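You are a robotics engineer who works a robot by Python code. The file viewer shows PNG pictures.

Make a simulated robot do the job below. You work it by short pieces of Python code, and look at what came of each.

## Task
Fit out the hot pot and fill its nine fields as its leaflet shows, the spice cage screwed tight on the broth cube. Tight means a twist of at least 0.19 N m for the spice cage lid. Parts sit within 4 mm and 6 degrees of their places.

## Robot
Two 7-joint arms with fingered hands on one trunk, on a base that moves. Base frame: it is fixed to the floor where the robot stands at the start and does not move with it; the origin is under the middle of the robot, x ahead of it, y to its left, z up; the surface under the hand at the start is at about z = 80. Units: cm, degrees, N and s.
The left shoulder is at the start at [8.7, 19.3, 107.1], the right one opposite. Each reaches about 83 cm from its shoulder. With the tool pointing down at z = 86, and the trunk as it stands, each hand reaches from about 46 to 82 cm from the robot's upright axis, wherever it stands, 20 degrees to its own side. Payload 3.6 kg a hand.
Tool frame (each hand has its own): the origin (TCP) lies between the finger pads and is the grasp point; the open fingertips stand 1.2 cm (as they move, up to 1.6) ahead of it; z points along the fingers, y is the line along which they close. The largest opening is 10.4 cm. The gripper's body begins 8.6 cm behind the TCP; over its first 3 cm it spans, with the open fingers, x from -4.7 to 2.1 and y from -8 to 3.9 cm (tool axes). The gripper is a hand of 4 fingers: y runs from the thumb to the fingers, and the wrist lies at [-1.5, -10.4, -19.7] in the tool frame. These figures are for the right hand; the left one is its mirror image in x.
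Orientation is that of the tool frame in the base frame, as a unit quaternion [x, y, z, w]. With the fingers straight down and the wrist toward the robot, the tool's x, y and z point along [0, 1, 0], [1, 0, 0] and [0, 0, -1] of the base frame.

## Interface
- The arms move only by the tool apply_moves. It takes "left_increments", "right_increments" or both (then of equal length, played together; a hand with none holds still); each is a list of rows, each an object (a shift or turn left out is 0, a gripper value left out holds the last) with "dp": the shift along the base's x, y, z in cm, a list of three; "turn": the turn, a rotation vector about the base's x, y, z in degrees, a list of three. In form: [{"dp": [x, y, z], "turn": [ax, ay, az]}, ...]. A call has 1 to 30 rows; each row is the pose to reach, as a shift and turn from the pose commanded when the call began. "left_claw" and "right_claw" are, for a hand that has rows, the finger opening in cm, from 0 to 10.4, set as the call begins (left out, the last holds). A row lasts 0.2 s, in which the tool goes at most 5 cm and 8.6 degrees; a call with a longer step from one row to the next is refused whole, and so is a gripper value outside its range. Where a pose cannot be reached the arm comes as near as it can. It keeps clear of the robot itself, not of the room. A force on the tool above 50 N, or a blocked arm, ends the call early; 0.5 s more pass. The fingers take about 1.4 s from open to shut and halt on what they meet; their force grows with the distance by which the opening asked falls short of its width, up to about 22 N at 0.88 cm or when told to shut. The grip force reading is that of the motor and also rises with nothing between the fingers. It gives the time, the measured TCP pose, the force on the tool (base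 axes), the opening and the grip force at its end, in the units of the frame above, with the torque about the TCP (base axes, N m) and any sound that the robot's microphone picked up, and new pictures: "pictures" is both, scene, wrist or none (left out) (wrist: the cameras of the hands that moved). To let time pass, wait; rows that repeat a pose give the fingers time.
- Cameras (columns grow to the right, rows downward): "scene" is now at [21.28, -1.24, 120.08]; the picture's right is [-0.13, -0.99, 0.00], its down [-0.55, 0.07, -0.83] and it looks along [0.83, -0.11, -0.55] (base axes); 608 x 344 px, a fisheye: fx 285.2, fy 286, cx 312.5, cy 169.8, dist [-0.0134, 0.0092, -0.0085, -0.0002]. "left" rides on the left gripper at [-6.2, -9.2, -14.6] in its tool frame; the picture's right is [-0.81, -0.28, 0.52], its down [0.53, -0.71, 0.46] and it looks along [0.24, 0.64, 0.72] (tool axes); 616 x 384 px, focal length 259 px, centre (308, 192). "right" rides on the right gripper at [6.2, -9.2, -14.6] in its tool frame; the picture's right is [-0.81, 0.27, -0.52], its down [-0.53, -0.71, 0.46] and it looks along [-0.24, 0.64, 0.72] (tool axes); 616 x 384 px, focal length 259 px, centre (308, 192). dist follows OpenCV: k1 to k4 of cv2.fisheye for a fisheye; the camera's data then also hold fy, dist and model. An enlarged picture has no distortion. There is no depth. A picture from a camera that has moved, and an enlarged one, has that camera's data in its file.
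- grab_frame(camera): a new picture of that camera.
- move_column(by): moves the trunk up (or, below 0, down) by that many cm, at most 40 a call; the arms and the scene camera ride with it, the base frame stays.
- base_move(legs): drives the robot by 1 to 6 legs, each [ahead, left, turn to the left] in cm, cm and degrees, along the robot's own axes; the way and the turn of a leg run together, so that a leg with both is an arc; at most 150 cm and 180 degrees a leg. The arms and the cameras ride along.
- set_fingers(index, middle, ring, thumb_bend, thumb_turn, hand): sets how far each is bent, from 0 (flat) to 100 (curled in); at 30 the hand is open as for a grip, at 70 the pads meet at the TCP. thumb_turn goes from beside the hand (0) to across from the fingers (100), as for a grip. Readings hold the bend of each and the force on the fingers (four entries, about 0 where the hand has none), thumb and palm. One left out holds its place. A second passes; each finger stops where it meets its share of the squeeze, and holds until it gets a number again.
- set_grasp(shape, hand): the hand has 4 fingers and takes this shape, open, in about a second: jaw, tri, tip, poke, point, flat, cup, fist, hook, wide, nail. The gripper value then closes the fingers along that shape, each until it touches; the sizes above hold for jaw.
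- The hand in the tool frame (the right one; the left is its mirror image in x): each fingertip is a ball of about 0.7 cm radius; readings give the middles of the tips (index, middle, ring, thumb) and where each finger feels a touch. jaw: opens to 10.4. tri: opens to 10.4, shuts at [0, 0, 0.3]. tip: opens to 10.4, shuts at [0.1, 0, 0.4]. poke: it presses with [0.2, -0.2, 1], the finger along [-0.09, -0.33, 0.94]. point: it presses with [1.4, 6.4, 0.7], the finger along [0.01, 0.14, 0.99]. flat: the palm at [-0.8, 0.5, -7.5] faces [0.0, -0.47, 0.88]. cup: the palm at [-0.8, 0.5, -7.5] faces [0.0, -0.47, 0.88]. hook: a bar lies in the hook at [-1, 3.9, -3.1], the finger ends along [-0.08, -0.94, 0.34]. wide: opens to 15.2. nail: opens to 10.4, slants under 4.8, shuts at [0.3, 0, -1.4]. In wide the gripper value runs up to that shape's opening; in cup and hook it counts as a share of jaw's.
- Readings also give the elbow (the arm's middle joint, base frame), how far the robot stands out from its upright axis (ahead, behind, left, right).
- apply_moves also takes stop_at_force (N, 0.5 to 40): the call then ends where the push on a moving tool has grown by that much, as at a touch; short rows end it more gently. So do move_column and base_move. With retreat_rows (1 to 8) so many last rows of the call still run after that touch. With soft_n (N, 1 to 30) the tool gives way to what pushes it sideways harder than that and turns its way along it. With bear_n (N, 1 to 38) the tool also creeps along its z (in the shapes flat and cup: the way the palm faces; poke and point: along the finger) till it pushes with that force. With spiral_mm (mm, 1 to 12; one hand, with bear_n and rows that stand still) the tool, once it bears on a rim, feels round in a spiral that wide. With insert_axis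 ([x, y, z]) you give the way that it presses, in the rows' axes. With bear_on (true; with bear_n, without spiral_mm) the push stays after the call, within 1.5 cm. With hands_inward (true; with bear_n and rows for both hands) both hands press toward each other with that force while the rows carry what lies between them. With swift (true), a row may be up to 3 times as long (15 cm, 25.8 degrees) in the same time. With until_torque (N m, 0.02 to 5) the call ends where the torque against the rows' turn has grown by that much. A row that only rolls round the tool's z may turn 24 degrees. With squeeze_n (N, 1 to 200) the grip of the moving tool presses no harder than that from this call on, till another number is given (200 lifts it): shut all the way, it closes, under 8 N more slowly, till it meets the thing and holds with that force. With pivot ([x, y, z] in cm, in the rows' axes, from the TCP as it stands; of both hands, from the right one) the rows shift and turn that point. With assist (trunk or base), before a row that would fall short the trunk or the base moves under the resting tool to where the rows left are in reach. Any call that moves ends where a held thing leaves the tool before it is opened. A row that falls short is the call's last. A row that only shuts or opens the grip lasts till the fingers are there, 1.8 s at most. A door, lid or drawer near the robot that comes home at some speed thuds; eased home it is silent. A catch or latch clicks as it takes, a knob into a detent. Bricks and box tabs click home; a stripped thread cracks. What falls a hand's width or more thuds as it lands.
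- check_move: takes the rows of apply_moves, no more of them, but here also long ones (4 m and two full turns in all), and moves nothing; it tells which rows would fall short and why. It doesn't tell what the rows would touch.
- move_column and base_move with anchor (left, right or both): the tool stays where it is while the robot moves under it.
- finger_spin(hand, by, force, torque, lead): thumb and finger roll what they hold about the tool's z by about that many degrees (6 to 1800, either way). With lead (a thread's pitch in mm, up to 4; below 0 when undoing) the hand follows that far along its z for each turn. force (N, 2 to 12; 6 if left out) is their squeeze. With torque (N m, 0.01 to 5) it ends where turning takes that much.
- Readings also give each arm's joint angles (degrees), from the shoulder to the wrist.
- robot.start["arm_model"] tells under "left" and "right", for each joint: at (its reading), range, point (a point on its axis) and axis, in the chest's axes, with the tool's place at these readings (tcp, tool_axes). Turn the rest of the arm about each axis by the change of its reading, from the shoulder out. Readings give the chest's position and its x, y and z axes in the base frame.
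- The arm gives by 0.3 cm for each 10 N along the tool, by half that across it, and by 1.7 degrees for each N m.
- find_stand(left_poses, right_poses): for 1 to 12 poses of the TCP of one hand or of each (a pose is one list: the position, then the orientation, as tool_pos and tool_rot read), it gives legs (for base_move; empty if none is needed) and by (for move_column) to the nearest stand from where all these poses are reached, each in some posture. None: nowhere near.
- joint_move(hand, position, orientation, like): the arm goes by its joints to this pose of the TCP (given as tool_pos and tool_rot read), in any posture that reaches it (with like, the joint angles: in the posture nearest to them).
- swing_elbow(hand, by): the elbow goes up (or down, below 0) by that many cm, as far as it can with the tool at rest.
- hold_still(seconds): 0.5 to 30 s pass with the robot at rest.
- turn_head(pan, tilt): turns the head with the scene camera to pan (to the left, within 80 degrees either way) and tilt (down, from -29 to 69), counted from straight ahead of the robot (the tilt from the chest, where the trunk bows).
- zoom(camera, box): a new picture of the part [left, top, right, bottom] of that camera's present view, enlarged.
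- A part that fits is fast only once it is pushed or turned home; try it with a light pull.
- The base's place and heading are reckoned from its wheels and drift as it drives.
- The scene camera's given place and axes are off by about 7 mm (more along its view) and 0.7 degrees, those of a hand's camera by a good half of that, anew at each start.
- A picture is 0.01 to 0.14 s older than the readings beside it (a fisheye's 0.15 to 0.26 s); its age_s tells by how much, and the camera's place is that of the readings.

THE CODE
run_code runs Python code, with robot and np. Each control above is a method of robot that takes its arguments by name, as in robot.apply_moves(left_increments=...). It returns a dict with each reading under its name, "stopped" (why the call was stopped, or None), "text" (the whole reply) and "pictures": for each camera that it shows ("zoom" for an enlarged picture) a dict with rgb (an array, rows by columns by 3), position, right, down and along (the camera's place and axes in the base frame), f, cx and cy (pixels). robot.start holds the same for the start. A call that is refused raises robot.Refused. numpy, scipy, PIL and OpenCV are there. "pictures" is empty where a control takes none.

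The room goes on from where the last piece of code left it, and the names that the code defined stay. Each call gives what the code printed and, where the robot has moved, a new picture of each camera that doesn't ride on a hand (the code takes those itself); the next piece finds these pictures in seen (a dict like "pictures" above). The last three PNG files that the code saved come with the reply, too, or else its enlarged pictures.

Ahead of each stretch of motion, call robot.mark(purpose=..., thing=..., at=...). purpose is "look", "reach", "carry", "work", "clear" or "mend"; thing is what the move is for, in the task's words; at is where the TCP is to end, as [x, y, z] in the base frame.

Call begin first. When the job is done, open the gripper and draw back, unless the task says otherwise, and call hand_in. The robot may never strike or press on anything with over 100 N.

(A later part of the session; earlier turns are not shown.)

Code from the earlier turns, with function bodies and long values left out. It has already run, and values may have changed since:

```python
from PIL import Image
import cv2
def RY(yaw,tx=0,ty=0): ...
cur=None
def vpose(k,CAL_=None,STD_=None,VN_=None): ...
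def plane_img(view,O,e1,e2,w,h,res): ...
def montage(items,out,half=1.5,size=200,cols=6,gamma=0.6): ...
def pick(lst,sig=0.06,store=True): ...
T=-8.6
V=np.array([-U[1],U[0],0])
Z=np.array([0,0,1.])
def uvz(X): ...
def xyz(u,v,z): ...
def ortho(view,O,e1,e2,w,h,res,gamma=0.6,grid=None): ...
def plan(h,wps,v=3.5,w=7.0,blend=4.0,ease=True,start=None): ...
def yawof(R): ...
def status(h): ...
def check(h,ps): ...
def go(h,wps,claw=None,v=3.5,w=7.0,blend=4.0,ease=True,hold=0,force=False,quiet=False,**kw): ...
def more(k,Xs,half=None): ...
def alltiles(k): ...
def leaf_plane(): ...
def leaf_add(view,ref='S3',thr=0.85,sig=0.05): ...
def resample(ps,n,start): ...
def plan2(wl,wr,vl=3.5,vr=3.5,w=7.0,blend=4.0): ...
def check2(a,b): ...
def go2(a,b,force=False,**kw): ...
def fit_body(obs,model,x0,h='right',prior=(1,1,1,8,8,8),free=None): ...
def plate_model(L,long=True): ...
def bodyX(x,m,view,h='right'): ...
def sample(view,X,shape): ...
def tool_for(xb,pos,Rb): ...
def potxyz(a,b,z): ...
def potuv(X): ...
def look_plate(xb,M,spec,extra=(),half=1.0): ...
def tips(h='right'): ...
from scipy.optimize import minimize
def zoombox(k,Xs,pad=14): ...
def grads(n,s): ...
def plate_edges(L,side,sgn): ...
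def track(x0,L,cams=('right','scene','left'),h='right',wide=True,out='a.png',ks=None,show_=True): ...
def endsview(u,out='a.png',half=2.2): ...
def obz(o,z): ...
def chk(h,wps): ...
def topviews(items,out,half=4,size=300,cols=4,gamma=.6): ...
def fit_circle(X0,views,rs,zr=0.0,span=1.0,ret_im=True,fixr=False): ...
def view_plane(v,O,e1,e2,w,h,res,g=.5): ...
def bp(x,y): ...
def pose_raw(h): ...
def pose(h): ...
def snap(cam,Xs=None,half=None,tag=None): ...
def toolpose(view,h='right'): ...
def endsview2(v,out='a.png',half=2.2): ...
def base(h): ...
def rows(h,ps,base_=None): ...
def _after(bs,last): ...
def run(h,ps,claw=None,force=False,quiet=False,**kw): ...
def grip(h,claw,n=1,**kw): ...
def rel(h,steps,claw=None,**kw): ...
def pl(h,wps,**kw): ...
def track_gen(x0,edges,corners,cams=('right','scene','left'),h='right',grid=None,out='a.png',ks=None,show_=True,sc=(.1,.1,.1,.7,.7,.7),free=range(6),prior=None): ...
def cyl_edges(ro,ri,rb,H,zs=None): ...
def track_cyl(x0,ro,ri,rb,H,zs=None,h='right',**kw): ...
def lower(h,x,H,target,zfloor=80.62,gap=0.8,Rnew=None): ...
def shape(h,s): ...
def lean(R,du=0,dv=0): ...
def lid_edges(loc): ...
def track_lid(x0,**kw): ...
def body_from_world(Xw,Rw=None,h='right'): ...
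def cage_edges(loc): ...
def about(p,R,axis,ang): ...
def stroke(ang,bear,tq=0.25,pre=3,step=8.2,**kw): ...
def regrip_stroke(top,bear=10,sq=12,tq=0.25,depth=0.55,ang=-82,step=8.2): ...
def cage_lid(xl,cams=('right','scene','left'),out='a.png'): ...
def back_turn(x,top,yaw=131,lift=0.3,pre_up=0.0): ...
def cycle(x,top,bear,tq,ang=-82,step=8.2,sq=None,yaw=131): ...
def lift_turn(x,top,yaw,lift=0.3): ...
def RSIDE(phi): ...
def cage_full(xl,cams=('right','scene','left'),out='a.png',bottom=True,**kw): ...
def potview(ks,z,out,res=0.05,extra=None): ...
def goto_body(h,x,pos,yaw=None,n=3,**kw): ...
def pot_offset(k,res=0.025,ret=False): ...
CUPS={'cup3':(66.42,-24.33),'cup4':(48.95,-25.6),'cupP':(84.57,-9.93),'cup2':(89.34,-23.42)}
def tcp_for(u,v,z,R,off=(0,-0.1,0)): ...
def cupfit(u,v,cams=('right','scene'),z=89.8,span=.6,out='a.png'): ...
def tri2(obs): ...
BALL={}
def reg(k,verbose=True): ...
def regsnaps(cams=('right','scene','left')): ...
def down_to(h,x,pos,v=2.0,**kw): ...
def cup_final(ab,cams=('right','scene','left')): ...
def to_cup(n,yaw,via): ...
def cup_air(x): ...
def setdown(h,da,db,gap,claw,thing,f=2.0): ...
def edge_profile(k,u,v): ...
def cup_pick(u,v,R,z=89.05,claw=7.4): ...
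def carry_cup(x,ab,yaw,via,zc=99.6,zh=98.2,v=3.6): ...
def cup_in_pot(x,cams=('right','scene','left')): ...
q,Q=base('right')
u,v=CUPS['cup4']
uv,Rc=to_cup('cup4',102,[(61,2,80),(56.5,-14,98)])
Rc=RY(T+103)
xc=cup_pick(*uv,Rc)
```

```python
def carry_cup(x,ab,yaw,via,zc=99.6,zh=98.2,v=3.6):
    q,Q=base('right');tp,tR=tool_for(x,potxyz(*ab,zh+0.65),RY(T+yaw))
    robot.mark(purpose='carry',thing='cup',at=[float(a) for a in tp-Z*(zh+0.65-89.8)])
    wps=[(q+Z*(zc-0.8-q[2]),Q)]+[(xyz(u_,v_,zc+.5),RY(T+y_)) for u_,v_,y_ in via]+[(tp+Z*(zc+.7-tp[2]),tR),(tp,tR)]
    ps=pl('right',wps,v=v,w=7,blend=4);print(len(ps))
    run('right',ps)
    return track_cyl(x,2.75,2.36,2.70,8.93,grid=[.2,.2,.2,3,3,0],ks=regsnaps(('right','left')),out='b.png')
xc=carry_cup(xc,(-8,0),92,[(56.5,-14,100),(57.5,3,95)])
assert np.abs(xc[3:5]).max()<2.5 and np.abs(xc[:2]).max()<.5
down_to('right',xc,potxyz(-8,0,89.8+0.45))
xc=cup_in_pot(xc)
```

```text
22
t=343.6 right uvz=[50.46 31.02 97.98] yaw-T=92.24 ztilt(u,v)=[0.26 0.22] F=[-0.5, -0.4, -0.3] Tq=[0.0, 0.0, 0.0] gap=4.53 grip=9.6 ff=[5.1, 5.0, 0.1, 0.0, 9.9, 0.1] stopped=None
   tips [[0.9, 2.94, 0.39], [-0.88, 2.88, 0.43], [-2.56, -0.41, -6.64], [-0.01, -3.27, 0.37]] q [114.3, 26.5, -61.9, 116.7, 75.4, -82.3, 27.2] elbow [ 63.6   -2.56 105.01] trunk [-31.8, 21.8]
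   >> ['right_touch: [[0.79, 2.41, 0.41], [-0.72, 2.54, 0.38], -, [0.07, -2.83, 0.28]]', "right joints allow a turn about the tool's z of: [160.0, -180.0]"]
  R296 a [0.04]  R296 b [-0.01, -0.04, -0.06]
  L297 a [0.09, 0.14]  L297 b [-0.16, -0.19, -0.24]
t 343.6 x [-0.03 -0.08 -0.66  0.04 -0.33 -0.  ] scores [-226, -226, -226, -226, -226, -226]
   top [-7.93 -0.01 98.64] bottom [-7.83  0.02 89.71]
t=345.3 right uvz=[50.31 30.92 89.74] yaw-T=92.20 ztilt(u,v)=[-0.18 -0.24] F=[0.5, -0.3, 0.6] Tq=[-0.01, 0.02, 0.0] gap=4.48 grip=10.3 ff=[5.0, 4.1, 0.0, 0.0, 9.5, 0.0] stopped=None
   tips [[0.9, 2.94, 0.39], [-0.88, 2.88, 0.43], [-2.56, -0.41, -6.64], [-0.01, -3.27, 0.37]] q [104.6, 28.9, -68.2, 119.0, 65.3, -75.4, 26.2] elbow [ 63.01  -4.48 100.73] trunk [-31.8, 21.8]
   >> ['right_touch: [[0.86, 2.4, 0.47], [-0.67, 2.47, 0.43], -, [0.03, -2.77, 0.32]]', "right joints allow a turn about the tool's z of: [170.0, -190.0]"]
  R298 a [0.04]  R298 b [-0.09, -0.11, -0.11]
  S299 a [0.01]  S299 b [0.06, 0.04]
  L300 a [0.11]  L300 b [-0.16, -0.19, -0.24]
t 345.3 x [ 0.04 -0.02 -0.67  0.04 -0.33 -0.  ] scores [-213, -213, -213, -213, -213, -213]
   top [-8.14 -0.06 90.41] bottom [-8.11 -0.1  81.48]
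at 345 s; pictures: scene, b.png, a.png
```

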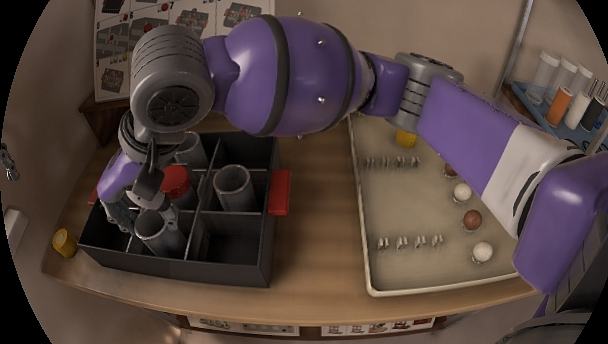

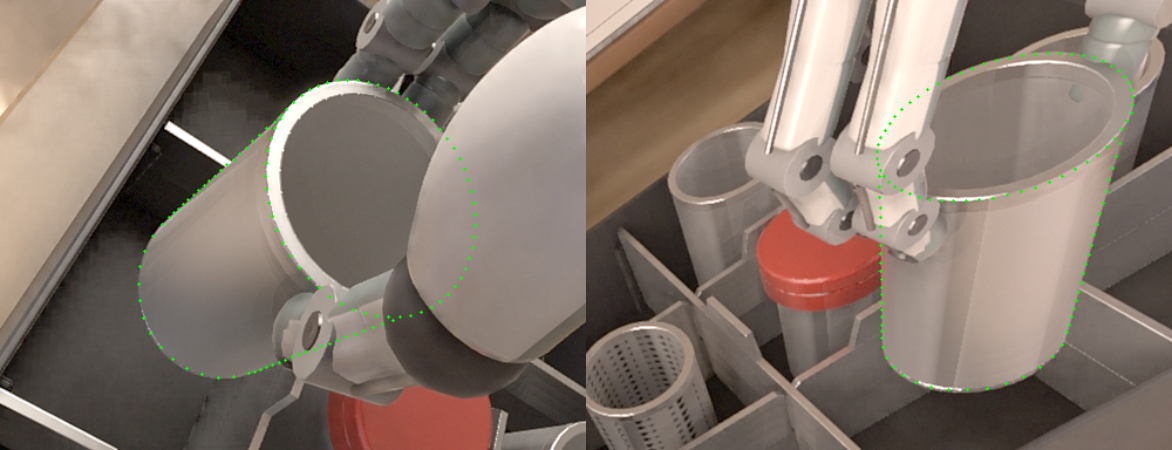

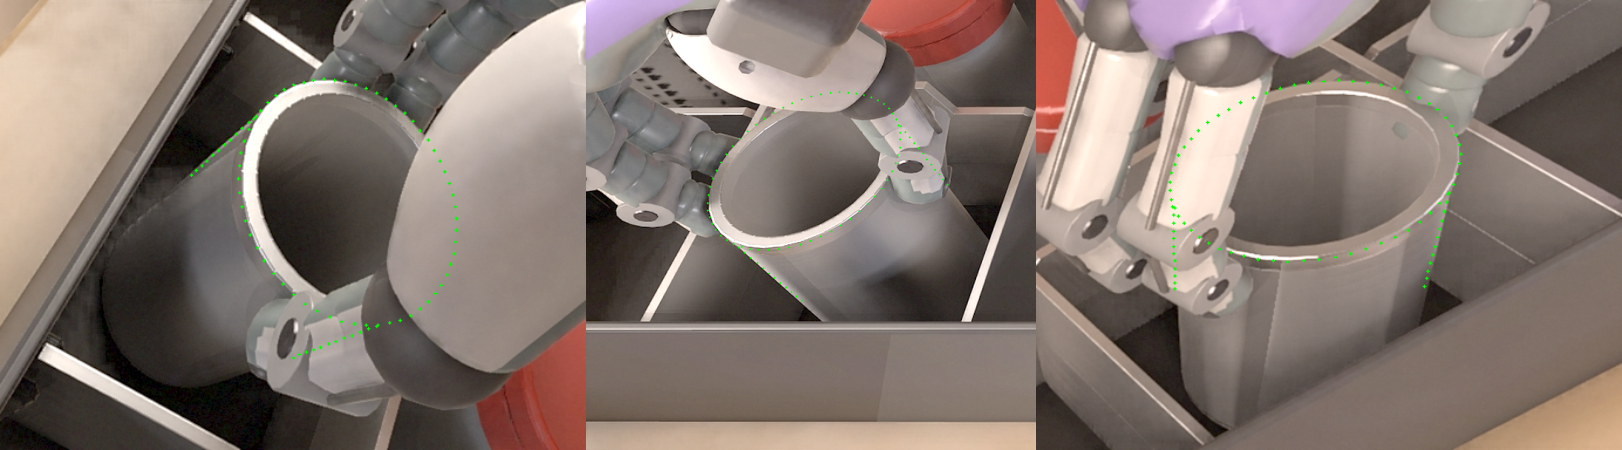

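```python
setdown('right',0.11,0.09,0.5,6.2,'cup')
cup_final((-8,0))
```

```text
t=346.9 right uvz=[50.41 31.18 89.09] yaw-T=92.21 ztilt(u,v)=[-0.28 -0.28] F=[-0.3, -0.2, 0.6] Tq=[-0.01, -0.02, 0.01] gap=4.48 grip=10.1 ff=[5.0, 4.4, 0.0, 0.0, 9.6, 0.1] stopped=stopped in row 6 (right hand): the force on the tool changed by as much as was asked; the commanded pose now lies on the row's line, as far along as the tool got
   tips [[0.9, 2.94, 0.39], [-0.88, 2.88, 0.43], [-2.56, -0.41, -6.64], [0.07, -3.31, 0.4]] q [103.9, 28.8, -68.5, 118.6, 64.6, -74.8, 25.8] elbow [ 62.84  -4.86 100.59] trunk [-32.0, 21.6]
   >> ['right_touch: [[0.93, 2.49, 0.43], [-0.77, 2.36, 0.38], -, [0.13, -2.8, 0.32]]', "right joints allow a turn about the tool's z of: [170.0, -190.0]", "stopped in row 6 (right hand): the force on the tool changed by as much as was asked; the commanded pose now lies on the row's line, as far along as the tool got"]
t=348.4 right uvz=[50.41 31.18 89.08] yaw-T=92.22 ztilt(u,v)=[-0.28 -0.27] F=[0.0, -0.1, 0.2] Tq=[0.01, 0.0, 0.01] gap=6.22 grip=0.2 ff=[0.0, 0.0, 0.1, 0.0, 0.0, 0.1] stopped=None
   tips [[0.78, 3.76, 0.43], [-0.9, 3.83, 0.44], [-2.63, -0.69, -5.66], [-0.04, -3.91, 0.32]] q [103.9, 28.8, -68.5, 118.6, 64.6, -74.8, 25.8] elbow [ 62.84  -4.86 100.59] trunk [-32.0, 21.6]
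   >> ['left_mean force: [-0.04, -0.11, 0.04]', 'right_mean force: [-0.14, 0.15, 0.27]', "right joints allow a turn about the tool's z of: [170.0, -190.0]"]
  R301 a [-0.06]  R301 b [0.01, -0.09]
  S302 a [0.01, -0.01, 0.01]  S302 b [0.06, 0.06, 0.06]
  L303 a [0.09, 0.11]  L303 b [-0.16, -0.19, -0.24]
R301 [-8.04  0.12] -123
S302 [-8.08  0.11] -132
L303 [-8.04  0.06] -115
mean [-8.05  0.1 ]
at 348 s; pictures: scene, b.png
```

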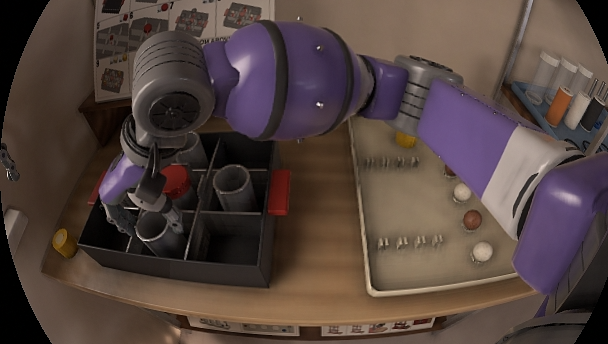

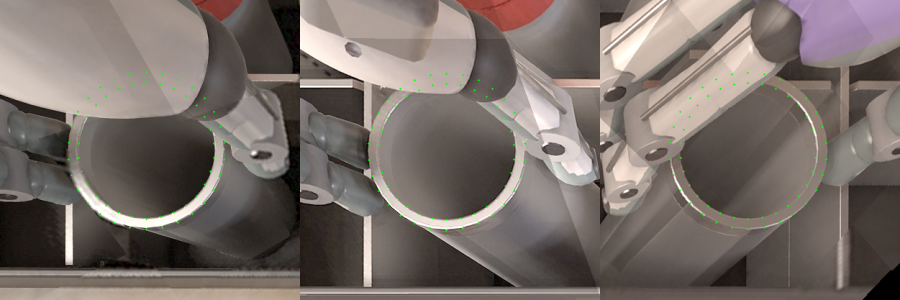

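```python
def to_ball(n,yaw,via,rise=4.5,claw=None):
    q,Q=base('right');R=RY(T+yaw);u,v,z=BALL[n];X=tcp_for(u,v,82.72,R,off=(0,-0.1,0))
    robot.mark(purpose='reach',thing={'b':'brown ball','w':'white ball'}[n[0]],at=[float(a) for a in X])
    wps=[(q+Z*rise,Q)]+[(xyz(u_,v_,z_),RY(T+y_)) for u_,v_,z_,y_ in via]+[(X+Z*8+V*1.5,R),(X+Z*2.2,R)]
    ps=pl('right',wps,v=4.0,w=7,blend=4,ease=True)
    ps=ps[:-1]+[(X+Z*d,R) for d in(1.7,0.8,0.25,0)]
    print(len(ps),[np.round(uvz(p_[0]),1).tolist() for p_ in ps[:3]+ps[-8:]]);run('right',ps,claw=claw)
    print('want',uvz(X));ball_look(xyz(u,v,z))
def ball_look(X,cams=('right','scene'),half=5):
    ks=[snap(c,[X+xyz(a,b,0) for a in(-2,2) for b in(-2,2)]) for c in cams];montage([('ball',X,k) for k in ks],'a.png',half=half,size=400,cols=3)
to_ball('b1',88,[(58,10,94.5,90)])
```

```text
20 [[50.4, 31.2, 91.0], [51.1, 29.3, 93.7], [52.4, 25.6, 93.8], [65.4, -10.6, 91.5], [66.7, -14.2, 91.0], [67.4, -16.8, 88.7], [67.4, -17.4, 86.0], [67.4, -17.7, 84.4], [67.4, -17.7, 83.5], [67.4, -17.7, 83.0], [67.4, -17.7, 82.7]]
t=352.7 right uvz=[ 67.34 -17.75  82.75] yaw-T=88.18 ztilt(u,v)=[-0.02  0.38] F=[-0.5, -0.2, 0.0] Tq=[-0.01, 0.01, -0.02] gap=6.22 grip=0.1 ff=[0.0, 0.1, 0.1, 0.0, 0.0, 0.0] stopped=None
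   tips [[0.78, 3.76, 0.43], [-0.9, 3.83, 0.44], [-2.48, -0.62, -5.42], [-0.04, -3.91, 0.32]] q [93.5, 110.8, -83.1, 105.9, 135.1, -53.9, -80.8] elbow [ 43.87 -38.42 113.45] trunk [-32.0, 21.6]
   >> ["right joints allow a turn about the tool's z of: [50.0, -140.0]"]
want [ 67.4  -17.72  82.72]
at 353 s; pictures: scene, a.png
```

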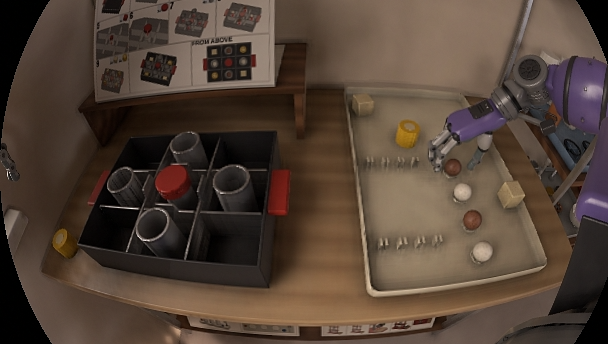

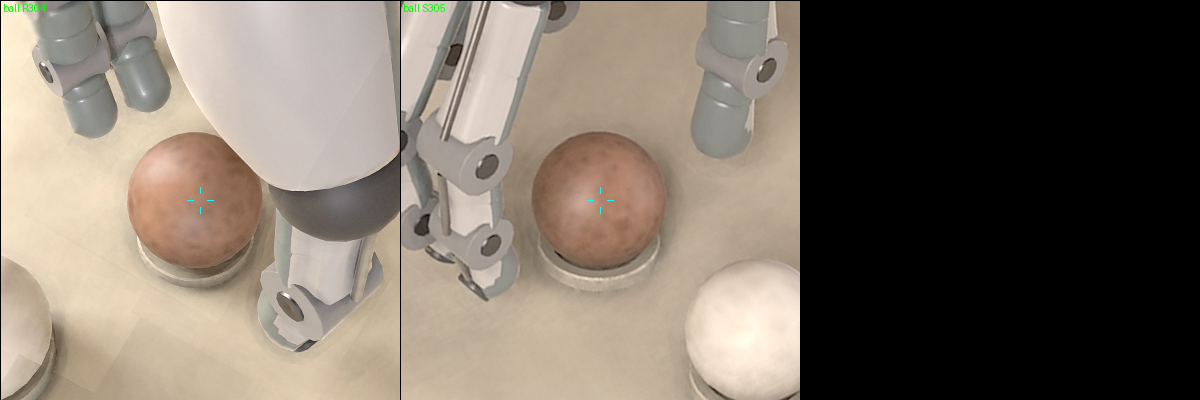

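```python
def carry_ball(n,ab,yaw,via):
    grip('right',0,n=1,squeeze_n=8)
    assert 1.5<cur['right_finger_gap']<3.4
    p,R0_=pose('right');off=R0_.inv().apply(xyz(*BALL[n])-p);tp=np.array(cur['right_fingertips']);print('ball in tool',off)
    off=np.array([0,(tp[3,1]+2.3+ (tp[0,1]+tp[1,1])/2-2.12)/2,off[2]]);print('from tips',off)
    R=RY(T+yaw);X=potxyz(*ab,0)-R.apply(off*[1,1,0])+Z*91.2;q,Q=base('right')
    robot.mark(purpose='carry',thing={'b':'brown ball','w':'white ball'}[n[0]],at=[float(a) for a in X])
    wps=[(q+Z*6,Q)]+[(xyz(u_,v_,z_),RY(T+y_)) for u_,v_,z_,y_ in via]+[(X+Z*3.6-V*2.5,R),(X+Z*1.8,R)]
    ps=pl('right',wps,v=3.8,w=7,blend=4)
    ps=ps[:-1]+[(X+Z*d,R) for d in(1.4,0.7,0.2,0)]
    print(len(ps),[np.round(potuv(p_[0]),1).tolist() for p_ in ps[:3]+ps[-10:]]);run('right',ps)
    p,R=pose('right');print('ball at',potuv(p+R.apply(off)));ball_look(potxyz(*ab,89.8),cams=('right','scene','left'))
carry_ball('b1',(8.1,0.05),88,[(67,8,94.5,88)])
```

```text
t=354.8 right uvz=[ 67.36 -17.78  82.73] yaw-T=88.18 ztilt(u,v)=[0.02 0.38] F=[0.8, 1.0, 0.4] Tq=[0.01, -0.03, -0.02] gap=2.71 grip=6.1 ff=[2.6, 4.6, 0.0, 0.1, 5.5, 0.1] stopped=None
   tips [[0.75, 1.88, 0.46], [-0.79, 1.79, 0.39], [-2.51, -0.69, -5.93], [0.04, -2.42, 0.23]] q [93.6, 110.9, -83.1, 105.8, 135.1, -53.9, -80.9] elbow [ 43.87 -38.42 113.45] trunk [-32.0, 21.6]
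   >> ['left_mean force: [-0.02, 0.07, 0.04]', 'right_mean force: [0.22, 0.33, 0.32]', 'right_touch: [[0.7, 1.39, 0.49], [-0.68, 1.45, 0.54], -, [-0.06, -1.8, 0.42]]', "right joints allow a turn about the tool's z of: [50.0, -140.0]"]
ball in tool [-0.04 -0.05  0.55]
from tips [ 0.   -0.2   0.55]
20 [[9.1, -48.7, 84.5], [9.0, -48.4, 88.0], [9.0, -45.2, 89.5], [8.5, -17.2, 94.6], [8.4, -13.6, 94.6], [8.3, -10.0, 94.7], [8.2, -6.5, 94.7], [8.1, -2.9, 94.6], [8.1, -0.6, 93.6], [8.1, 0.3, 92.6], [8.1, 0.3, 91.9], [8.1, 0.3, 91.4], [8.1, 0.3, 91.2]]
t=359.1 right uvz=[66.6  31.13 91.34] yaw-T=87.67 ztilt(u,v)=[0.07 0.08] F=[0.0, -0.5, -0.5] Tq=[-0.02, -0.03, 0.01] gap=2.62 grip=7.9 ff=[3.1, 4.7, 0.0, 0.0, 7.7, 0.1] stopped=None
   tips [[0.91, 1.81, 0.32], [-0.88, 1.74, 0.41], [-2.53, -0.53, -6.52], [0.04, -2.42, 0.23]] q [107.4, 32.9, -63.1, 92.7, 76.7, -71.2, 0.1] elbow [ 63.72  -6.72 102.73] trunk [-32.0, 21.6]
   >> ['right_touch: [[0.69, 1.42, 0.4], [-0.71, 1.18, 0.53], -, [-0.07, -1.9, 0.35]]', "right joints allow a turn about the tool's z of: [170.0, -80.0]"]
ball at [ 8.18  0.   90.79]
at 359 s; pictures: scene, a.png
```

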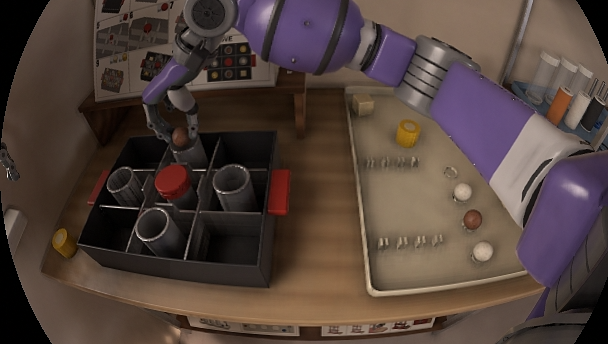

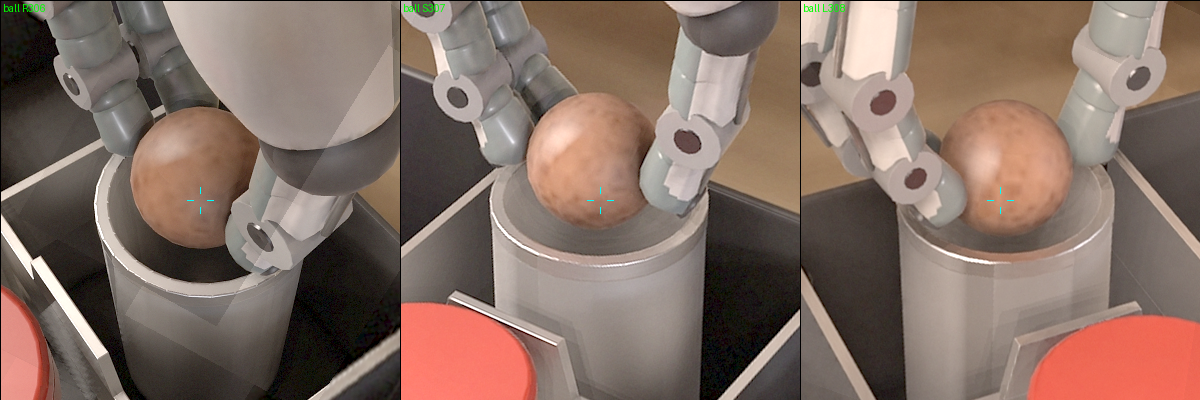

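```python
def release_ball(n,ab):
    robot.mark(purpose='clear',thing={'b':'brown ball','w':'white ball'}[n[0]],at=[float(a) for a in pose('right')[0]+Z*3])
    grip('right',4.8,n=1)
    cup_final(ab)
release_ball('b1',(8.1,0.05))
```

```text
t=360.5 right uvz=[66.52 31.21 91.24] yaw-T=87.72 ztilt(u,v)=[0.19 0.03] F=[0.1, -0.4, 0.1] Tq=[0.01, -0.01, 0.02] gap=4.66 grip=0.0 ff=[0.0, 0.1, 0.0, 0.0, 0.1, 0.0] stopped=None
   tips [[0.84, 3.07, 0.37], [-0.88, 3.19, 0.4], [-2.5, -0.68, -5.6], [-0.17, -3.16, 0.24]] q [107.4, 32.9, -63.1, 92.7, 76.6, -71.1, 0.1] elbow [ 63.65  -6.86 102.36] trunk [-32.0, 21.6]
   >> ['left_mean force: [0.11, 0.02, 0.18]', 'right_mean force: [-0.17, 0.12, 0.11]', "right joints allow a turn about the tool's z of: [170.0, -80.0]"]
  R309 a [-0.06, -0.04, -0.04, -0.01]  R309 b [0.04, 0.01, 0.04, 0.01]
  S310 a [0.01, 0.01, 0.04]  S310 b [0.06, 0.06, 0.06, 0.06]
  L311 a [0.09, 0.14, 0.11]  L311 b [-0.19, -0.24, -0.19, -0.24]
R309 [8.12 0.11] -132
S310 [8.2  0.13] -127
L311 [ 8.21 -0.03] -126
mean [8.18 0.07]
at 361 s; pictures: scene, b.png
```

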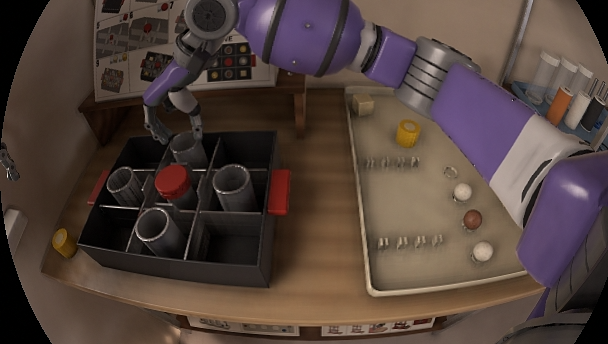

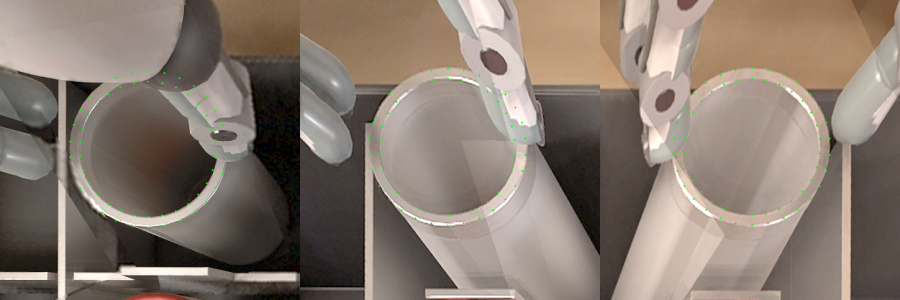

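```python
to_ball('w1',90,[(64,10,94.5,88)],rise=2.8)
```

```text
19 [[66.5, 31.0, 93.1], [66.1, 27.5, 94.1], [65.6, 23.7, 94.2], [62.0, -10.4, 91.6], [61.6, -14.1, 91.0], [61.4, -16.8, 88.6], [61.4, -17.4, 86.0], [61.4, -17.7, 84.4], [61.4, -17.7, 83.5], [61.4, -17.7, 83.0], [61.4, -17.7, 82.7]]
t=364.8 right uvz=[ 61.4  -17.68  82.83] yaw-T=89.93 ztilt(u,v)=[-0.05 -0.33] F=[-0.2, -0.3, -0.1] Tq=[0.01, -0.01, 0.0] gap=4.67 grip=0.0 ff=[0.0, 0.1, 0.1, 0.1, 0.1, 0.0] stopped=None
   tips [[0.84, 3.07, 0.37], [-0.88, 3.19, 0.4], [-2.5, -0.68, -5.6], [-0.17, -3.16, 0.24]] q [97.9, 119.7, -89.1, 118.3, 131.4, -51.7, -79.9] elbow [ 38.98 -39.52 114.44] trunk [-32.0, 21.6]
   >> ["right joints allow a turn about the tool's z of: [70.0, -140.0]"]
want [ 61.38 -17.72  82.72]
at 365 s; pictures: scene, a.png
```

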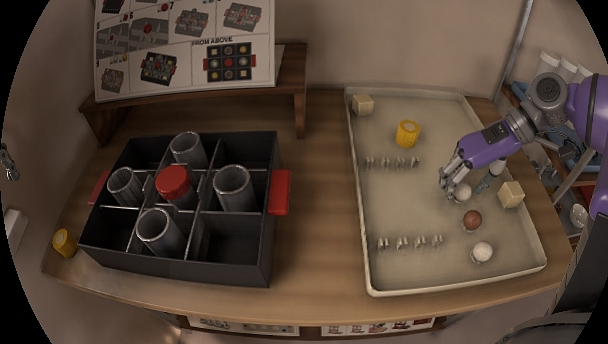

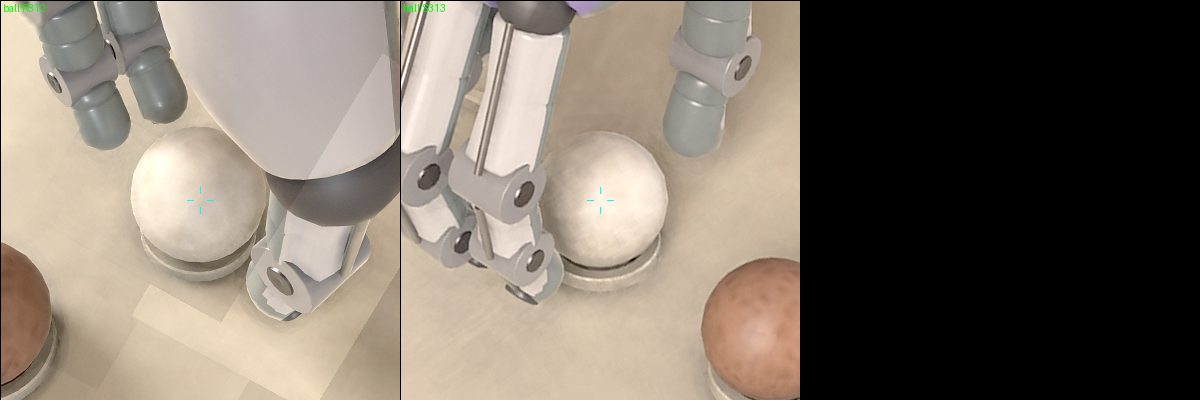

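```python
carry_ball('w1',(-0.24,10),86,[(61,8,94.5,88)])
k=snap('right',[potxyz(-8,0,82),potxyz(-8,0,89.8)],half=.8);print(potuv(vpose(k)[0]))
topviews([('near floor',potxyz(-8.05,0.1,81.2),k)],'b.png',half=4,size=600,cols=1,gamma=.5)
```

```text
t=366.3 right uvz=[ 61.41 -17.67  82.84] yaw-T=89.91 ztilt(u,v)=[-0.08 -0.34] F=[0.2, 0.0, -0.9] Tq=[0.01, -0.01, -0.01] gap=2.53 grip=6.1 ff=[3.0, 2.9, 0.0, 0.0, 5.8, 0.1] stopped=None
   tips [[0.92, 2.06, 0.53], [-0.85, 2.0, 0.37], [-2.49, -0.63, -5.93], [0.02, -2.36, 0.29]] q [97.9, 119.7, -89.1, 118.3, 131.4, -51.7, -79.9] elbow [ 38.98 -39.52 114.44] trunk [-32.0, 21.6]
   >> ['left_mean force: [-0.11, 0.11, -0.18]', 'right_mean force: [-0.23, 0.08, 0.19]', 'right_touch: [[0.69, 1.51, 0.53], [-0.74, 1.47, 0.48], -, [0.06, -1.74, 0.39]]', "right joints allow a turn about the tool's z of: [70.0, -140.0]"]
ball in tool [ 0.03 -0.14  0.65]
from tips [ 0.   -0.07  0.65]
22 [[3.1, -48.6, 84.6], [3.1, -48.2, 88.3], [3.0, -44.8, 89.6], [1.2, -8.1, 94.6], [0.9, -4.4, 94.7], [0.5, -0.6, 94.7], [0.2, 3.1, 94.8], [-0.1, 6.8, 94.7], [-0.2, 9.2, 93.7], [-0.2, 10.1, 92.6], [-0.2, 10.1, 91.9], [-0.2, 10.1, 91.4], [-0.2, 10.1, 91.2]]
t=371.2 right uvz=[58.09 40.98 91.08] yaw-T=86.23 ztilt(u,v)=[0.   0.14] F=[-0.8, -0.2, -1.9] Tq=[0.02, -0.01, 0.03] gap=2.58 grip=8.0 ff=[4.0, 3.8, 0.1, 0.1, 7.2, 0.1] stopped=None
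   tips [[0.92, 1.89, 0.46], [-0.85, 1.91, 0.42], [-2.51, -0.39, -6.6], [0.09, -2.42, 0.25]] q [108.6, 14.9, -66.5, 87.6, 65.3, -72.5, 14.3] elbow [ 61.22   2.88 102.47] trunk [-32.0, 21.6]
   >> ['right_touch: [[0.72, 1.5, 0.46], [-0.79, 1.47, 0.51], -, [0.1, -1.74, 0.36]]', "right joints allow a turn about the tool's z of: [120.0, -70.0]"]
ball at [-0.34  9.96 90.43]
[ -6.96   1.35 105.47]
at 371 s; pictures: scene, a.png, b.png
```

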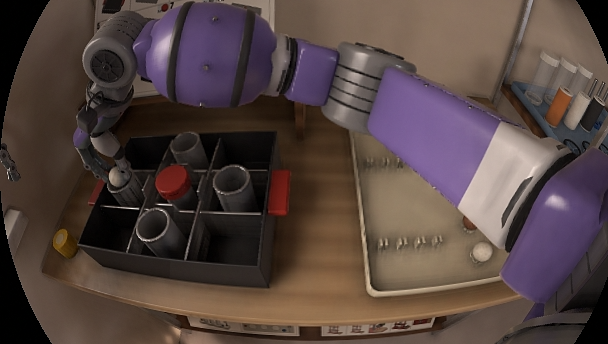

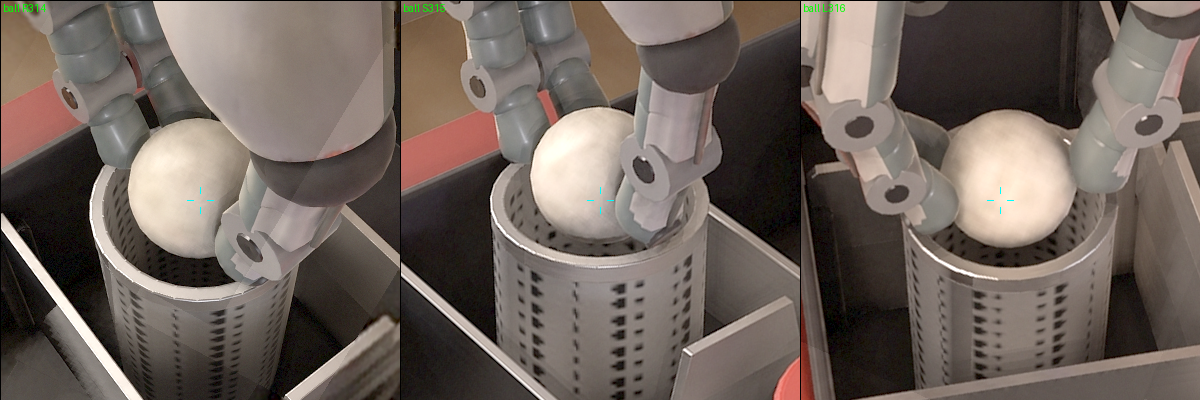

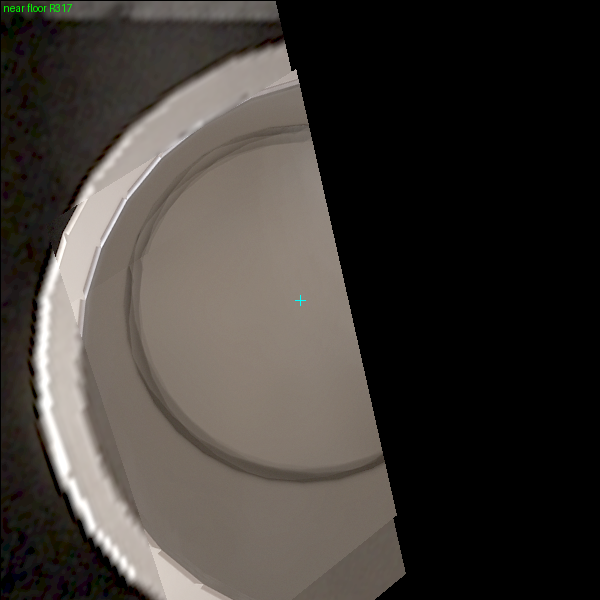

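```python
def ball_fit(X0,ks,r=1.66,span=.5,out='a.png',mask=None):
    "sphere centre from its outline in several views"
    half=3.0;res=0.02;G_=[]
    for k in ks:
        c,_=vpose(k);d=(X0-c)/np.linalg.norm(X0-c);a=np.cross(d,Z);a/=np.linalg.norm(a);b=np.cross(d,a)
        im,ok=plane_img(k,X0-half*a-half*b,a,b,2*half,2*half,res);g=np.log(im.astype(np.float32)+10);D={}
        for s in(5,2):
            bb=cv2.GaussianBlur(g,(0,0),s);D[s]=(cv2.Sobel(bb,cv2.CV_32F,1,0)/8*s,cv2.Sobel(bb,cv2.CV_32F,0,1)/8*s)
        G_.append((c,d,a,b,D,im))
    th=np.linspace(0,2*np.pi,90,endpoint=False);N=np.c_[np.cos(th),np.sin(th)].astype(np.float32)
    def pix(g,X):
        c,d,a,b=g[:4];k_=((X0-c)@d)/((X-c)@d);P=c+(X-c)*k_-X0;rr=r*k_/np.sqrt(1-(r/np.linalg.norm(X-c))**2)
        return ((np.array([P@a,P@b])+half+rr*N)/res-.5).astype(np.float32)
    def sc(X,s):
        t=0
        for g in G_:
            uv=pix(g,X);A=cv2.remap(g[4][s][0],uv[None,:,0],uv[None,:,1],1)[0];B=cv2.remap(g[4][s][1],uv[None,:,0],uv[None,:,1],1)[0]
            e=np.maximum(np.linalg.norm(A*N[:,:1]+B*N[:,1:],axis=1)-np.linalg.norm(A*N[:,1:]-B*N[:,:1],axis=1),0);t+=(e/(e+.1)).sum()
        return -t
    rs=np.random.RandomState(0);C_=sorted([(sc(X,5),tuple(X)) for X in X0+rs.uniform(-span,span,(500,3))]);R_=[]
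    for _,X in C_[:4]:
        X=np.array(X)
        for s in(5,2): rr=minimize(lambda y:sc(y,s),X,method='Nelder-Mead',options=dict(initial_simplex=np.vstack([X,X+np.eye(3)*.02*s]),xatol=.004,fatol=.03));X=rr.x
        R_.append((rr.fun,tuple(X)))
    s,X=min(R_);X=np.array(X);ims=[]
    for g in G_:
        a=g[5].astype(float);a=(255*np.clip(a/np.percentile(a,99.5),0,1)**.6).astype(np.uint8).copy()
        for p_ in pix(g,X)[::2]: cv2.circle(a,(int(round(p_[0])),int(round(p_[1]))),1,(0,255,0),-1)
        ims.append(a)
    Image.fromarray(np.hstack(ims)).save(out);print('ball',potuv(X),round(s));return X
def ball_now(ab,z=90.6):
    ks=regsnaps()
    for k in ks.values(): more(k,[potxyz(*ab,z)],half=.8)
    X=ball_fit(potxyz(*ab,z),list(ks.values()));p,R=pose('right');print('in tool',R.inv().apply(X-p));return X
Xb=ball_now((-0.2,10))
```

```text
R318 a [-0.06, -0.04]  R318 b [-0.01, -0.06]
  S319 a [0.01, 0.01, 0.04]  S319 b [0.06, 0.06, 0.06, 0.06]
  L320 a [0.09, 0.11, 0.11]  L320 b [-0.19, -0.24, -0.19, -0.24]
ball [-0.33  9.98 90.55] -160
in tool [-0.01 -0.05  0.52]
at 371 s; pictures: a.png
```

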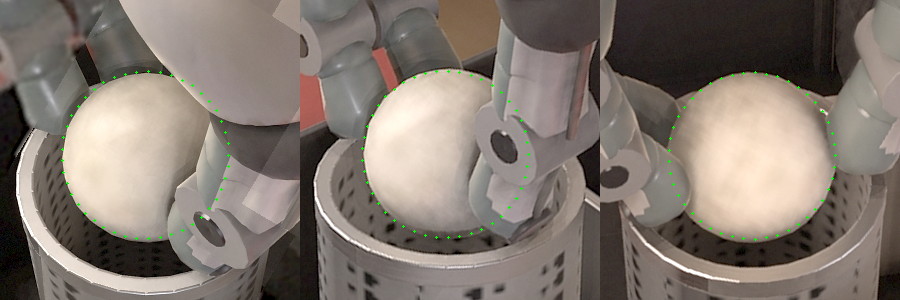

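```python
rel('right',[(0.26,0.02,0.08)],squeeze_n=3)
release_ball('w1',(-0.24,10))
k=snap('right',[potxyz(0,10,82.5),potxyz(0,10,89.8)],half=.8);kl=snap('left',[potxyz(0,10,82.5),potxyz(0,10,89.8)],half=.8)
montage([('in',potxyz(0,10,86),k),('in',potxyz(0,10,86),kl)],'a.png',half=5,size=500,cols=2,gamma=.5)
```

```text
t=371.9 right uvz=[58.53 40.82 91.16] yaw-T=86.23 ztilt(u,v)=[-0.02  0.14] F=[1.0, -0.3, -1.0] Tq=[0.0, 0.03, 0.0] gap=2.73 grip=3.8 ff=[2.2, 2.5, 0.1, 0.0, 4.6, 0.1] stopped=None
   tips [[0.92, 1.89, 0.46], [-0.95, 1.98, 0.39], [-2.53, -0.39, -6.44], [0.0, -2.29, 0.31]] q [108.8, 15.0, -66.3, 87.0, 65.7, -72.4, 13.6] elbow [ 60.98   2.77 102.32] trunk [-32.0, 21.6]
   >> ['right_touch: [[0.76, 1.56, 0.51], [-0.68, 1.5, 0.5], -, [-0.05, -1.73, 0.37]]', "right joints allow a turn about the tool's z of: [120.0, -70.0]"]
t=373.3 right uvz=[58.53 40.82 91.17] yaw-T=86.23 ztilt(u,v)=[0.01 0.15] F=[0.6, 0.3, -0.5] Tq=[0.0, 0.0, 0.0] gap=4.7 grip=0.0 ff=[0.2, 0.0, 0.1, 0.0, 0.0, 0.0] stopped=None
   tips [[0.84, 3.0, 0.36], [-0.92, 3.08, 0.39], [-2.41, -0.71, -5.6], [-0.04, -3.08, 0.37]] q [108.8, 15.0, -66.3, 87.1, 65.6, -72.4, 13.7] elbow [ 60.98   2.77 102.32] trunk [-32.0, 21.6]
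   >> ['left_mean force: [0.01, -0.02, 0.02]', 'right_mean force: [-0.02, 0.03, -0.05]', "right joints allow a turn about the tool's z of: [120.0, -70.0]"]
  R321 a [0.06, 0.06]  R321 b [-0.19, -0.21]
  S322 a [0.01, 0.01, 0.04]  S322 b [0.09, 0.06, 0.06, 0.06]
  L323 a [0.09, 0.11, 0.11]  L323 b [-0.19, -0.24, -0.19, -0.24]
R321 [-0.26 10.01] -146
S322 [-0.22 10.04] -138
L323 [-0.22  9.97] -136
mean [-0.23 10.01]
at 373 s; pictures: scene, b.png, a.png
```

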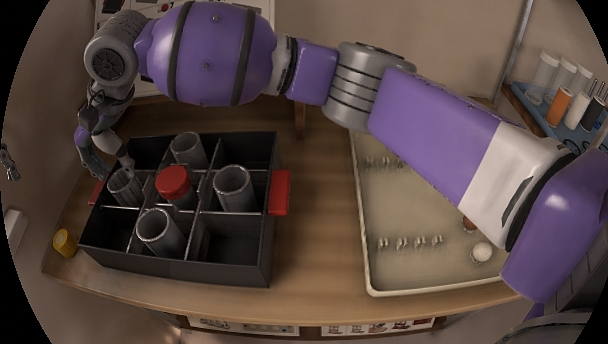

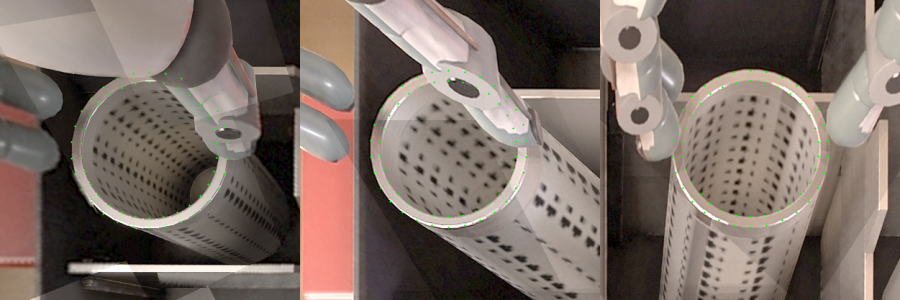

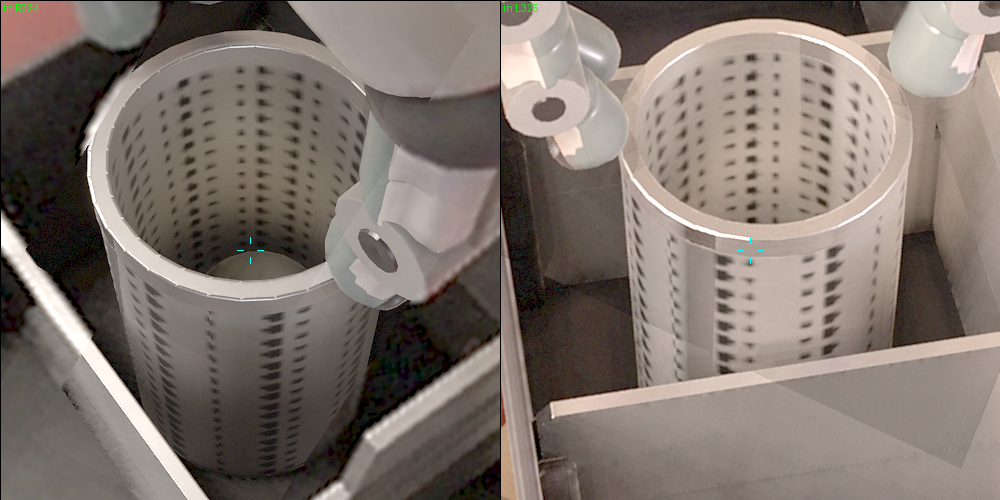

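```python
reg(k);montage([('in',potxyz(0,10,85.3),k)],'a.png',half=2,size=800,cols=1,gamma=.5)
```

```text
R324 a [0.06, 0.06]  R324 b [-0.19, -0.21]
at 373 s; pictures: a.png
```

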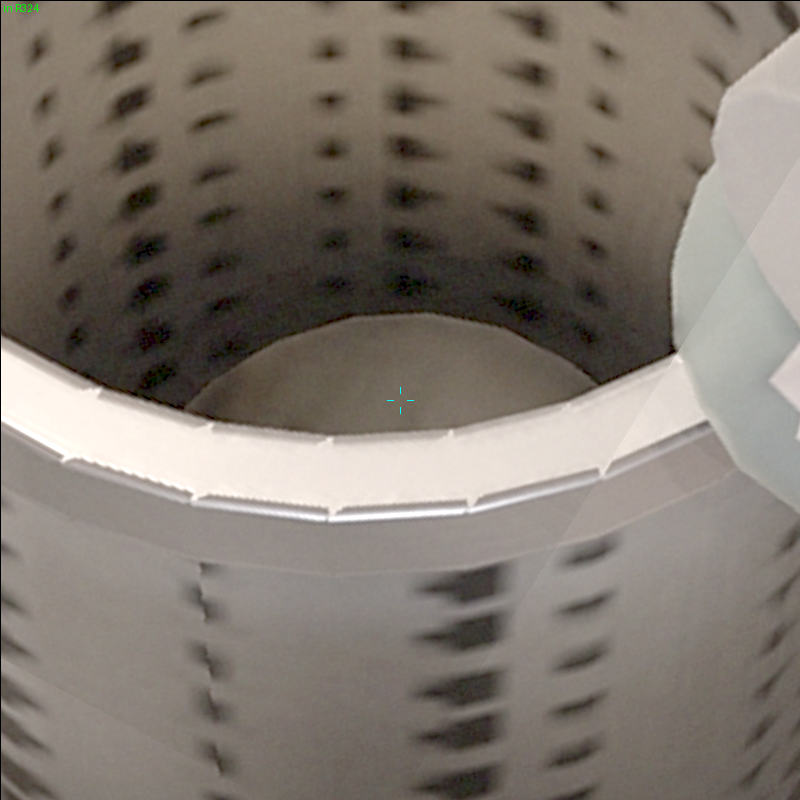

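```python
from scipy.optimize import least_squares
def ball_from_arc(pts,ab,zs=(82.5,82.65,82.8),r=1.67):
    obs=pick(pts,store=False);c,R=vpose(obs[0][1]);D=np.array([R@o[2] for o in obs])
    for z in zs:
        f=lambda y:np.linalg.norm(np.cross(potxyz(*y,z)-c,D),axis=1)-r
        s=least_squares(f,np.array(ab,float));print('z',z,'ball',s.x.round(2),'res',np.abs(s.fun).max().round(3))
ball_from_arc([(187,408),(237,361),(300,330),(365,314),(430,313),(500,328),(555,353),(598,383)],(0,10))
```

```text
z 82.5 ball [ 0.11 10.11] res 0.013
z 82.65 ball [ 0.06 10.04] res 0.015
z 82.8 ball [0.01 9.97] res 0.017
at 373 s; pictures: none, as the robot has not moved
```

```python
to_ball('b2',95,[(58.5,8,94.5,92)],rise=2.8)
```

```text
21 [[58.5, 40.7, 93.1], [58.5, 37.1, 94.1], [58.5, 33.1, 94.1], [56.2, -10.0, 91.7], [55.7, -13.8, 91.1], [55.4, -16.6, 88.7], [55.4, -17.3, 86.1], [55.4, -17.6, 84.4], [55.4, -17.6, 83.5], [55.4, -17.6, 83.0], [55.4, -17.6, 82.7]]
t=377.8 right uvz=[ 55.21 -17.58  82.71] yaw-T=94.67 ztilt(u,v)=[-0.04  0.07] F=[-0.6, 0.4, 0.3] Tq=[0.05, -0.02, 0.0] gap=4.77 grip=0.0 ff=[0.0, 0.0, 0.0, 0.0, 0.0, 0.1] stopped=None
   tips [[0.79, 3.1, 0.36], [-0.92, 3.08, 0.39], [-2.41, -0.71, -5.6], [-0.04, -3.08, 0.37]] q [100.4, 127.7, -94.3, 128.0, 129.2, -52.0, -84.0] elbow [ 34.76 -39.61 115.45] trunk [-32.0, 21.6]
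   >> ["right joints allow a turn about the tool's z of: [40.0, -160.0]"]
want [ 55.36 -17.62  82.72]
at 378 s; pictures: scene, a.png
```

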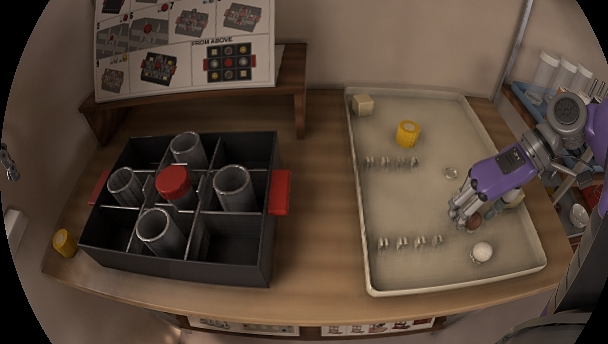

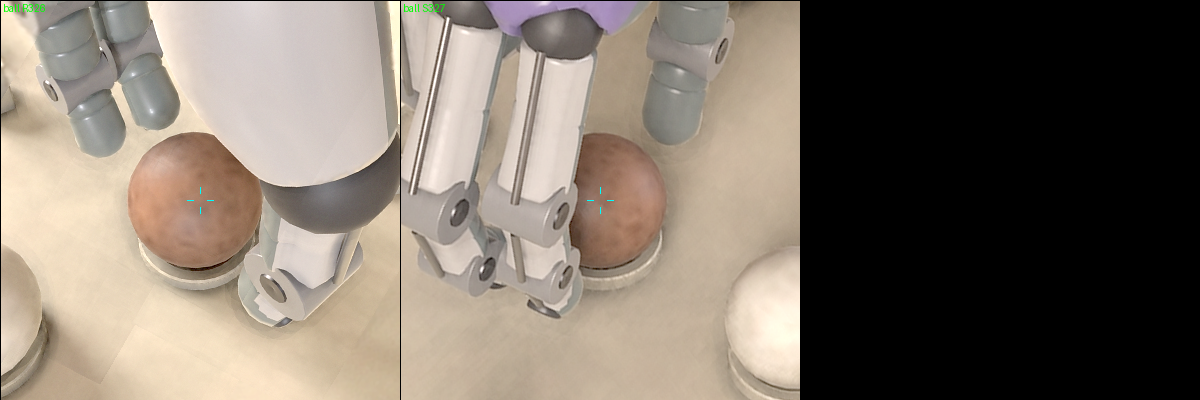

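```python
carry_ball('b2',(-8,0),92,[(56.5,3,94,95)])
Xb=ball_now((-8,0))
```

```text
t=379.1 right uvz=[ 55.21 -17.58  82.72] yaw-T=94.68 ztilt(u,v)=[-0.02  0.06] F=[-0.2, 0.0, 0.2] Tq=[0.0, 0.03, 0.01] gap=2.94 grip=5.7 ff=[1.4, 2.9, 0.0, 0.0, 4.3, 0.0] stopped=None
   tips [[0.88, 1.85, 0.36], [-0.9, 1.89, 0.41], [-2.41, -0.71, -5.6], [0.01, -2.44, 0.18]] q [100.4, 127.7, -94.3, 128.1, 129.2, -52.0, -84.0] elbow [ 34.76 -39.61 115.45] trunk [-32.0, 21.6]
   >> ['left_mean force: [-0.08, 0.02, -0.03]', 'right_mean force: [-0.14, 0.03, 0.2]', 'right_touch: [[0.61, 1.34, 0.38], [-0.64, 1.46, 0.39], -, [-0.05, -1.81, 0.21]]', "right joints allow a turn about the tool's z of: [40.0, -160.0]"]
ball in tool [-0.14 -0.15  0.49]
from tips [ 0.   -0.2   0.49]
20 [[-3.0, -48.5, 84.5], [-3.0, -48.2, 88.1], [-2.8, -45.1, 89.6], [-4.5, -17.0, 94.3], [-5.3, -13.5, 94.5], [-6.2, -10.0, 94.6], [-7.0, -6.5, 94.7], [-7.8, -3.0, 94.6], [-8.0, -0.7, 93.6], [-8.0, 0.2, 92.6], [-8.0, 0.2, 91.9], [-8.0, 0.2, 91.4], [-8.0, 0.2, 91.2]]
t=383.4 right uvz=[50.46 31.22 91.24] yaw-T=92.00 ztilt(u,v)=[0.01 0.22] F=[0.3, -0.8, -0.2] Tq=[0.01, 0.02, 0.01] gap=2.48 grip=8.0 ff=[2.9, 4.8, 0.0, 0.0, 7.5, 0.0] stopped=None
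   tips [[0.88, 1.85, 0.36], [-0.87, 1.81, 0.37], [-2.49, -0.36, -6.59], [0.11, -2.28, 0.31]] q [104.2, 27.6, -64.5, 118.7, 65.9, -78.6, 25.5] elbow [ 63.22  -4.01 100.5 ] trunk [-32.0, 21.6]
   >> ['right_touch: [[0.75, 1.38, 0.46], [-0.72, 1.41, 0.54], -, [-0.02, -1.76, 0.35]]', "right joints allow a turn about the tool's z of: [170.0, -190.0]"]
ball at [-7.94  0.07 90.75]
  R331 a [-0.09]  R331 b [0.04, -0.01, -0.01]
  S332 a [0.01]  S332 b [0.06, 0.06, 0.06, 0.06]
  L333 a [0.09, 0.14]  L333 b [-0.19, -0.19, -0.24]
ball [-7.87  0.2  90.84] -109
in tool [-0.08 -0.07  0.39]
at 383 s; pictures: scene, a.png
```

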